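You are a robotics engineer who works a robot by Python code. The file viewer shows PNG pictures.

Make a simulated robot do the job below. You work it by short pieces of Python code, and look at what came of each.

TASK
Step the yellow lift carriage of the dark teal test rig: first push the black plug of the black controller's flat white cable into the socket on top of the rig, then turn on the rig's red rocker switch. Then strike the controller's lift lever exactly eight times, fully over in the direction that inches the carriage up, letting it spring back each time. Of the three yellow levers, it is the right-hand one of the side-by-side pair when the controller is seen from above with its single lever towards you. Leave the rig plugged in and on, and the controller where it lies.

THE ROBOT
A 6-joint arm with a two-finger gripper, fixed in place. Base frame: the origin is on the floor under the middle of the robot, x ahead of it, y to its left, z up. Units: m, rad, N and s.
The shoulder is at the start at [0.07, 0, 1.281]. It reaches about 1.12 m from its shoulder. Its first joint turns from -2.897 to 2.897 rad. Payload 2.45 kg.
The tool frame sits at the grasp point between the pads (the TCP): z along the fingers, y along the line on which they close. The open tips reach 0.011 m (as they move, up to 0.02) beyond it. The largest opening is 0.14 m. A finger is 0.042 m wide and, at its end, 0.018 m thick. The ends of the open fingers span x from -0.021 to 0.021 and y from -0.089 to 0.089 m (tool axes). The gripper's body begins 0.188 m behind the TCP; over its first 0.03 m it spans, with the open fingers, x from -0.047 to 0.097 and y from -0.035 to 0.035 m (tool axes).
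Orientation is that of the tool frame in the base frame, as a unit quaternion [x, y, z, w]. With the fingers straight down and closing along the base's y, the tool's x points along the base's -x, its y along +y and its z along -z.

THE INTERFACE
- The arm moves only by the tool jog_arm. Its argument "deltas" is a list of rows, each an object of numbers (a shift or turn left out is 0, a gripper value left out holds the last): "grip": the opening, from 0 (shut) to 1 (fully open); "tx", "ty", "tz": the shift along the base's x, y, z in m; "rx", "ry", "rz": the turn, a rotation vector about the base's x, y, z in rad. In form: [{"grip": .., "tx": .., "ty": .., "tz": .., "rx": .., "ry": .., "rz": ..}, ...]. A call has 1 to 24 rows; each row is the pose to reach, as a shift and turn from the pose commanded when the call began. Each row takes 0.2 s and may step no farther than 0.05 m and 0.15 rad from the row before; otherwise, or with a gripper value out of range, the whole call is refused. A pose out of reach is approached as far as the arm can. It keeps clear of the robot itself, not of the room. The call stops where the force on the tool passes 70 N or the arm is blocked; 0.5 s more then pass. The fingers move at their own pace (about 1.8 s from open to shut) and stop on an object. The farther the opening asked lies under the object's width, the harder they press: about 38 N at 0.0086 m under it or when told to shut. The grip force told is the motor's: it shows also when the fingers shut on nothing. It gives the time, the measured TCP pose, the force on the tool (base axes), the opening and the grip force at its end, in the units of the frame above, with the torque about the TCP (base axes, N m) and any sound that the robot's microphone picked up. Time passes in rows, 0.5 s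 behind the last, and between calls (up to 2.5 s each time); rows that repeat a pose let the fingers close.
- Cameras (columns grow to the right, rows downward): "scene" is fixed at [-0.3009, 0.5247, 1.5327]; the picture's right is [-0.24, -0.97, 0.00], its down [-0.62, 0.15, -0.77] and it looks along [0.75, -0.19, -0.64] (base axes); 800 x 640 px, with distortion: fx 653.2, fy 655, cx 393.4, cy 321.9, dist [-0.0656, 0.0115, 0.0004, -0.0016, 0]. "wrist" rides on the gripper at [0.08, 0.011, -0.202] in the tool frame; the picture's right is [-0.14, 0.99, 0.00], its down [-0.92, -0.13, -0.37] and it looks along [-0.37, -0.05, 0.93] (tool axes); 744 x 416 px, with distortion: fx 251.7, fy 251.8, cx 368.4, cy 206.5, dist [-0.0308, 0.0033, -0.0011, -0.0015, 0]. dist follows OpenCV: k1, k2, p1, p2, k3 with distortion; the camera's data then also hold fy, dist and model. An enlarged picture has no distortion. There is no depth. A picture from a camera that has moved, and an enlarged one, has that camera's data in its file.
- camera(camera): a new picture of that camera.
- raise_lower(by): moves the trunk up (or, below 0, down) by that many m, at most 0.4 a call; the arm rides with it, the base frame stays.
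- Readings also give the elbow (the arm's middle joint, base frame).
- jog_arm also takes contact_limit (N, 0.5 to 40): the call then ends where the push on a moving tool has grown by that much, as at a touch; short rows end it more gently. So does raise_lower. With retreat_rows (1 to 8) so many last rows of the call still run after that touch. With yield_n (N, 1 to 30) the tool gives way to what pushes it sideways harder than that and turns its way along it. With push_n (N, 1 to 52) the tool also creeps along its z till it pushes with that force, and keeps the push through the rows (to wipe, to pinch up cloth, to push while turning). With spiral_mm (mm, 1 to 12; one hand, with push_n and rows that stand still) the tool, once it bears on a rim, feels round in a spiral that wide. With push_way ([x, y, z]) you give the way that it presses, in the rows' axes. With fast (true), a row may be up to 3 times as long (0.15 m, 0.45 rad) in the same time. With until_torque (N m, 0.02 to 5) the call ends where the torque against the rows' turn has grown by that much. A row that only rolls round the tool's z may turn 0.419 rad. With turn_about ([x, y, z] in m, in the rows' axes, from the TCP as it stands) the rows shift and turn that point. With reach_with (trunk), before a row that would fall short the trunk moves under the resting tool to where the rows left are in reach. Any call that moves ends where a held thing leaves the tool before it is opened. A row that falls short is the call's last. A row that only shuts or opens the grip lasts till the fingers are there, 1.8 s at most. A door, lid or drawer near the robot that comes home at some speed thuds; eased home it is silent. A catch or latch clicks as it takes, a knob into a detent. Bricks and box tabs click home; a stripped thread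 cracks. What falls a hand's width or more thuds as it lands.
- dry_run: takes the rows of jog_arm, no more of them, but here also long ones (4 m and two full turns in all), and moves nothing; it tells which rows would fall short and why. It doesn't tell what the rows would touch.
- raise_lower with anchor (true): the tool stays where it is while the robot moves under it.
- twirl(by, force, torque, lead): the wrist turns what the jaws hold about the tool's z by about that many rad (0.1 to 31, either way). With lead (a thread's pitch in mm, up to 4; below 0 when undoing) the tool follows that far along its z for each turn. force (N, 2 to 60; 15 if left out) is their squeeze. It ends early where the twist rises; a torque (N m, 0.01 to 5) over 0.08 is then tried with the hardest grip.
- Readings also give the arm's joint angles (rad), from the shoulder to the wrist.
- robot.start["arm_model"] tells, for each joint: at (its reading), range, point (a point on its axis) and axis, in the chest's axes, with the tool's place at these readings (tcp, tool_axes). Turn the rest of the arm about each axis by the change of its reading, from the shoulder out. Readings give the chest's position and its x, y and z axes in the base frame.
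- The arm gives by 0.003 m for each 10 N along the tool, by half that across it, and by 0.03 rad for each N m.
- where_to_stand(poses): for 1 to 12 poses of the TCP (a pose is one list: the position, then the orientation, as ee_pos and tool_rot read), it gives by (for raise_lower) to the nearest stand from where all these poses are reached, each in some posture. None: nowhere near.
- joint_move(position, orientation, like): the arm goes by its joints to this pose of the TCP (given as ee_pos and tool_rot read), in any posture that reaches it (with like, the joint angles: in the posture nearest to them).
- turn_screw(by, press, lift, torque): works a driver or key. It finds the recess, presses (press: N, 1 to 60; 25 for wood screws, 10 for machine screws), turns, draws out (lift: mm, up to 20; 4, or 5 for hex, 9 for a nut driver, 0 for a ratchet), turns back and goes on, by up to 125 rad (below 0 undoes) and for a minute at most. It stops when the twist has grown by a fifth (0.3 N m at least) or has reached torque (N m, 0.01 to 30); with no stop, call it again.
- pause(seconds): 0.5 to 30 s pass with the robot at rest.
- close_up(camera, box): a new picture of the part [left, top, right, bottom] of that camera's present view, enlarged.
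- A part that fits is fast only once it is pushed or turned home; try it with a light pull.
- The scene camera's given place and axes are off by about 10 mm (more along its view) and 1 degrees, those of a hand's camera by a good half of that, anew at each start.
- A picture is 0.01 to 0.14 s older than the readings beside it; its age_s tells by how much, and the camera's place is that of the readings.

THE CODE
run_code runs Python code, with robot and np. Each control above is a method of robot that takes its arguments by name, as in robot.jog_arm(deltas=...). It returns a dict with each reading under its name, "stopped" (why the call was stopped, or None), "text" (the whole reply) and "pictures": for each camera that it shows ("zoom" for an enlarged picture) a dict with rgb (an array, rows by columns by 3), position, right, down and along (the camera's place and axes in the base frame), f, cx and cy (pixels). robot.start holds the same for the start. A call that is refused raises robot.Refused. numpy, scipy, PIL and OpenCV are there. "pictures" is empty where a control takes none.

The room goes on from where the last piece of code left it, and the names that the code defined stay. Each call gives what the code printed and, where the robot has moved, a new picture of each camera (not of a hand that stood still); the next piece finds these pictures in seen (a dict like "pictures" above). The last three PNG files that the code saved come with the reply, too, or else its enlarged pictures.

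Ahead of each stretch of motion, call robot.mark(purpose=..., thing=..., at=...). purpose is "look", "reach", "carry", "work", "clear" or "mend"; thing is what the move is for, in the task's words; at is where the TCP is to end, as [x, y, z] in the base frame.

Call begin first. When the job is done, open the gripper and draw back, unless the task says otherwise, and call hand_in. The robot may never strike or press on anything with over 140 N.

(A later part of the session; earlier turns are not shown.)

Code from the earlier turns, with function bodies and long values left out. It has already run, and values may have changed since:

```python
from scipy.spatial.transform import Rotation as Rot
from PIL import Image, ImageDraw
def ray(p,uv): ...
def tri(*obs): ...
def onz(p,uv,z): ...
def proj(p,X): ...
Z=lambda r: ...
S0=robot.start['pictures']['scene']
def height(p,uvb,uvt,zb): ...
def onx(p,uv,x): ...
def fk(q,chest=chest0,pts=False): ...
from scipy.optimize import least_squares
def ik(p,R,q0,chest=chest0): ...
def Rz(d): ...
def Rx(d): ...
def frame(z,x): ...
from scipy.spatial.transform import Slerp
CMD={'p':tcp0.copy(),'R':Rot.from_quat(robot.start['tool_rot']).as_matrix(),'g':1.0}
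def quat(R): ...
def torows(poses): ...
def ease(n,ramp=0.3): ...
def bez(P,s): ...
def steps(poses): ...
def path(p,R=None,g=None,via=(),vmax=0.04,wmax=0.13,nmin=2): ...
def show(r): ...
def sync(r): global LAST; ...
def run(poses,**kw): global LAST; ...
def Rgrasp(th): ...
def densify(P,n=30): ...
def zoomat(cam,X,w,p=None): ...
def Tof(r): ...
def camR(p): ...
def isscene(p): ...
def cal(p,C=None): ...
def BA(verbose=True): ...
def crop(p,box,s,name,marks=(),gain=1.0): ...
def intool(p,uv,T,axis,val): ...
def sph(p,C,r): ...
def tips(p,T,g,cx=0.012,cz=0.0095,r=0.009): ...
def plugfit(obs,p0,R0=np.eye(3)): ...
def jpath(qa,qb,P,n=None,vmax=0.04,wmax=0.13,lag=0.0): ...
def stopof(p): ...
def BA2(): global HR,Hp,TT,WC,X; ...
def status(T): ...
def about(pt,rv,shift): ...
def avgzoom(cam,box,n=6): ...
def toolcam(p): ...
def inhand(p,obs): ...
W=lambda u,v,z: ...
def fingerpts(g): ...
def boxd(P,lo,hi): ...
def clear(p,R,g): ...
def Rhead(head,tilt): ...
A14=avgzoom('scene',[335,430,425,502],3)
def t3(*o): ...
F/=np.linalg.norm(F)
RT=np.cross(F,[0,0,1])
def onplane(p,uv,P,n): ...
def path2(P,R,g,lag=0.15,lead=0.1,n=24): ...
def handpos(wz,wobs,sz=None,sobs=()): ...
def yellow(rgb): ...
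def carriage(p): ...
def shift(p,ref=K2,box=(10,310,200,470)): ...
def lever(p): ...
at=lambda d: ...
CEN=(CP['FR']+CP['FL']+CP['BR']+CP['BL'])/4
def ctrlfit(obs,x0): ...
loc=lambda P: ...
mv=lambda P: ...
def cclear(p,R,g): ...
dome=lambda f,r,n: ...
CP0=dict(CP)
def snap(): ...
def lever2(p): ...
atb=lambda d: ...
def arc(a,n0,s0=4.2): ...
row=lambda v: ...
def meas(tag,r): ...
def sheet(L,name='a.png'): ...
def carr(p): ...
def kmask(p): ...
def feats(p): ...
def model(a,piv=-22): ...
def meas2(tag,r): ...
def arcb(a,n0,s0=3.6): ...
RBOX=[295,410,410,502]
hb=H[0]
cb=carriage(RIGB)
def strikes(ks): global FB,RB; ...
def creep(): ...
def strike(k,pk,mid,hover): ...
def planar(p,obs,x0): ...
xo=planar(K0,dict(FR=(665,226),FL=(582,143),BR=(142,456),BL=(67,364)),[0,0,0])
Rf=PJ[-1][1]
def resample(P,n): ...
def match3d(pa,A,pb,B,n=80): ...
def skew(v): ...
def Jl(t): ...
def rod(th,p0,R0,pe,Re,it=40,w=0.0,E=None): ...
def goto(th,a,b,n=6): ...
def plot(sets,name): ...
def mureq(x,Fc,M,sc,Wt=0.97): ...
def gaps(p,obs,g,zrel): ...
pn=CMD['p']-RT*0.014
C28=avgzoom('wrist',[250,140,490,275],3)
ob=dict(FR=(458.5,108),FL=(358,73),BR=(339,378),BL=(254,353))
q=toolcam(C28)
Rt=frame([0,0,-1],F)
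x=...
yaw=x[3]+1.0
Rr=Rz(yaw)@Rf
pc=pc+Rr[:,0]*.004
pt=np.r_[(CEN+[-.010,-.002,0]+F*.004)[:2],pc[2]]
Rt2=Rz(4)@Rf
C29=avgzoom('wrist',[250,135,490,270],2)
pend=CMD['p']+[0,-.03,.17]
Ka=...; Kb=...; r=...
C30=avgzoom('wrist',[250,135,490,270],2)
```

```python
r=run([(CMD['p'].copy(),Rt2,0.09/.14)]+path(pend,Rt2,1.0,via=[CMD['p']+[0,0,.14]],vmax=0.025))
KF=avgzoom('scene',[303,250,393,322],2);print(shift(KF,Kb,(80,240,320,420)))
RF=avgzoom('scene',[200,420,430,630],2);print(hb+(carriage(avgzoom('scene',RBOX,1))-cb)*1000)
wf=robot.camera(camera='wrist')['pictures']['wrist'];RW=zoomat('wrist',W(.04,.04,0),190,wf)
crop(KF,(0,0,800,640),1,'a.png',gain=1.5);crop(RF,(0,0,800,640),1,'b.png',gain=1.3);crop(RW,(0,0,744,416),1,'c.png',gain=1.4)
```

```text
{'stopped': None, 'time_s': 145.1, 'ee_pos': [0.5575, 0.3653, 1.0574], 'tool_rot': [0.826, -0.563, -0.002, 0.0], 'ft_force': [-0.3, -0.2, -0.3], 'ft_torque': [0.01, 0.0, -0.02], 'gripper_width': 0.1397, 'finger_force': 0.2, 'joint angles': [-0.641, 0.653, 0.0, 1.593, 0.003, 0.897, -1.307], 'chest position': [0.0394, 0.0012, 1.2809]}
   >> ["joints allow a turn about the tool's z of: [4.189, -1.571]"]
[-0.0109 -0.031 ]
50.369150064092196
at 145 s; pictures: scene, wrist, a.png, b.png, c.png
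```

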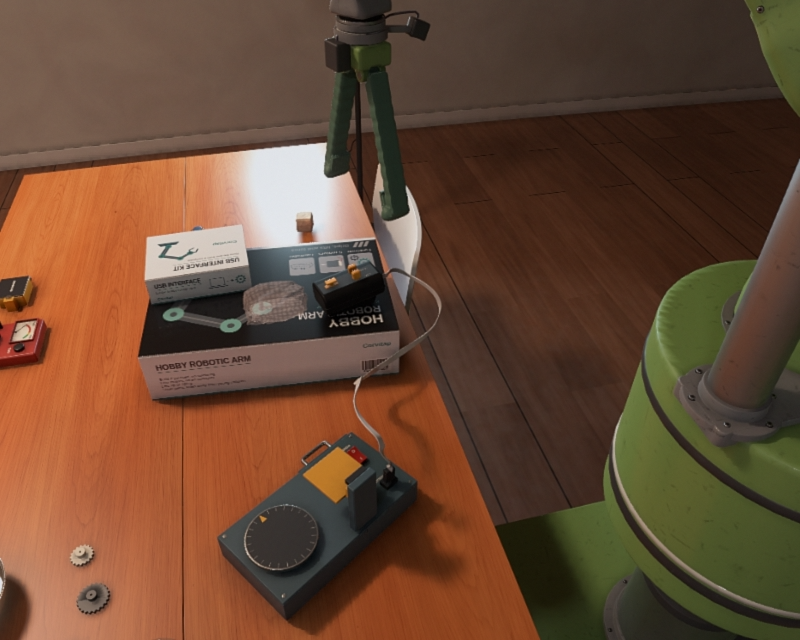

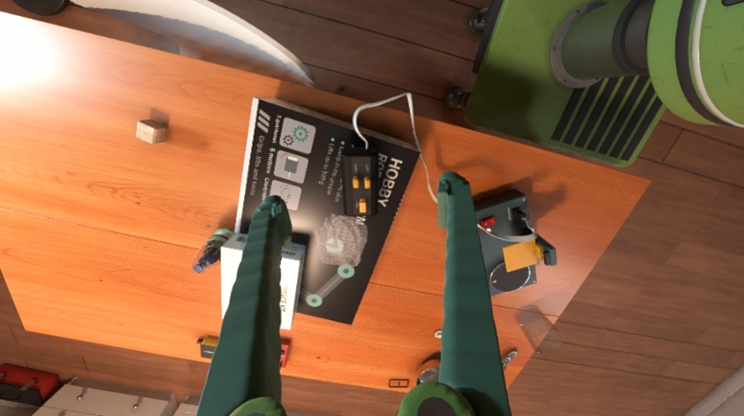

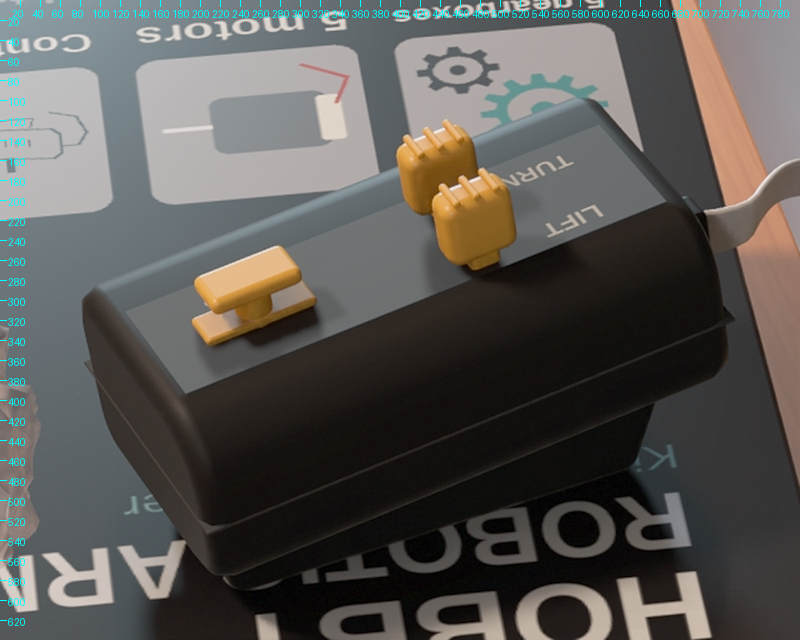

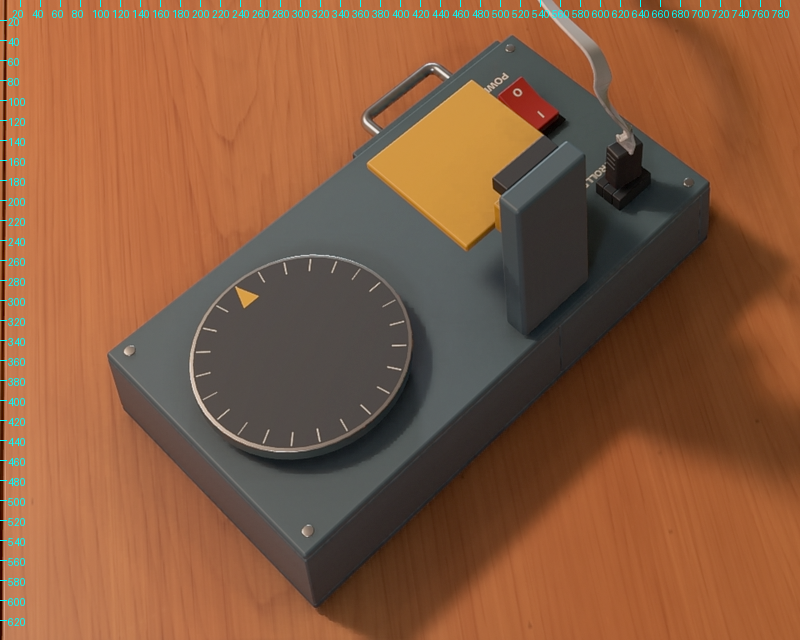

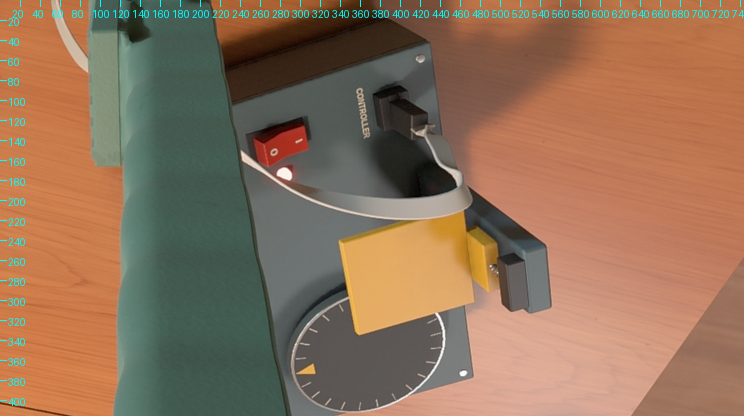

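```python
robot.pause(seconds=3)
KG=avgzoom('scene',[303,250,393,322],1);print(shift(KG,KF,(80,240,320,420)))
print(planar(KF,dict(FR=(668,200),FL=(595,125),BR=(188,394),BL=(125,313)),[0,0,0])-xo)
AF=avgzoom('scene',[335,430,425,502],2);print('plug shift',shift(AF,A14,(385,370,535,480)))
now=robot.camera(camera='scene')['pictures']['scene'];a=now['rgb'].astype(float);b=S0['rgb'].astype(float);b*=a[450:600,120:200].mean()/b[450:600,120:200].mean()
Image.fromarray(np.clip(128+(a-b)*2,0,255).astype(np.uint8)).save('a.png')
```

```text
[-0.0001  0.0001]
[-1.9 -0.9  2.7 -2.  -1.4  3.4  0.6 -0.9]
[-0.0129 -0.0024 -2.393 ]
plug shift [ 0.4602 -0.191 ]
at 148 s; pictures: scene, wrist, a.png
```

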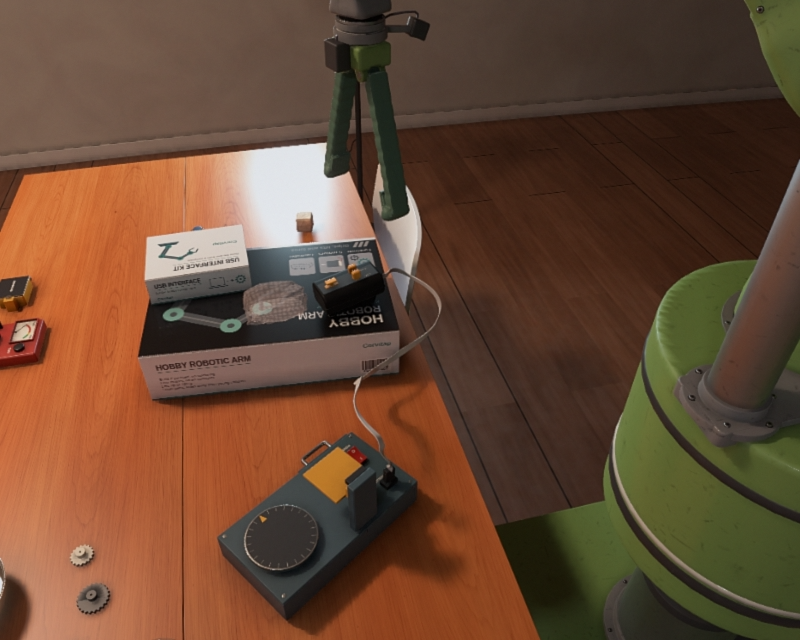

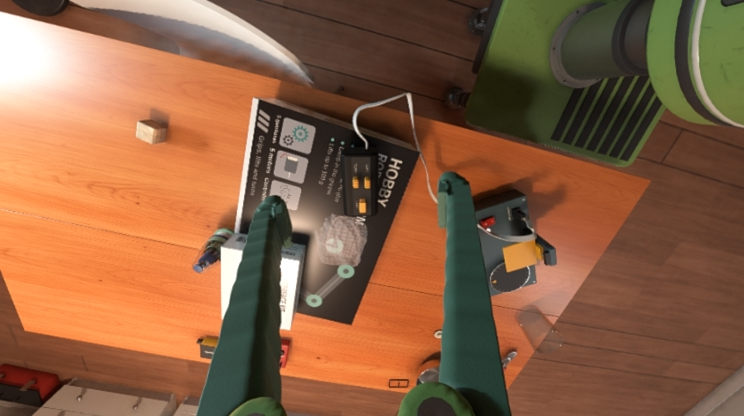

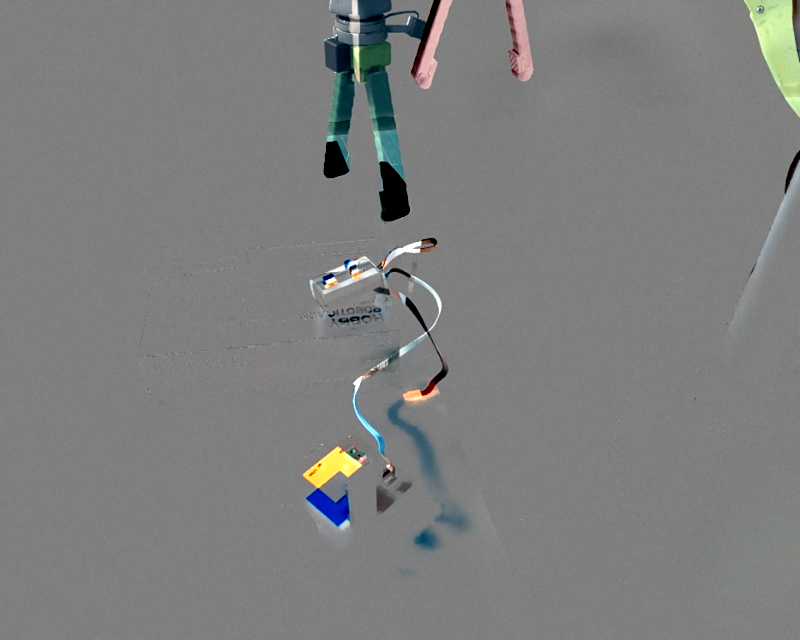

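Request:
hand_in()

```text
Handed in.
```

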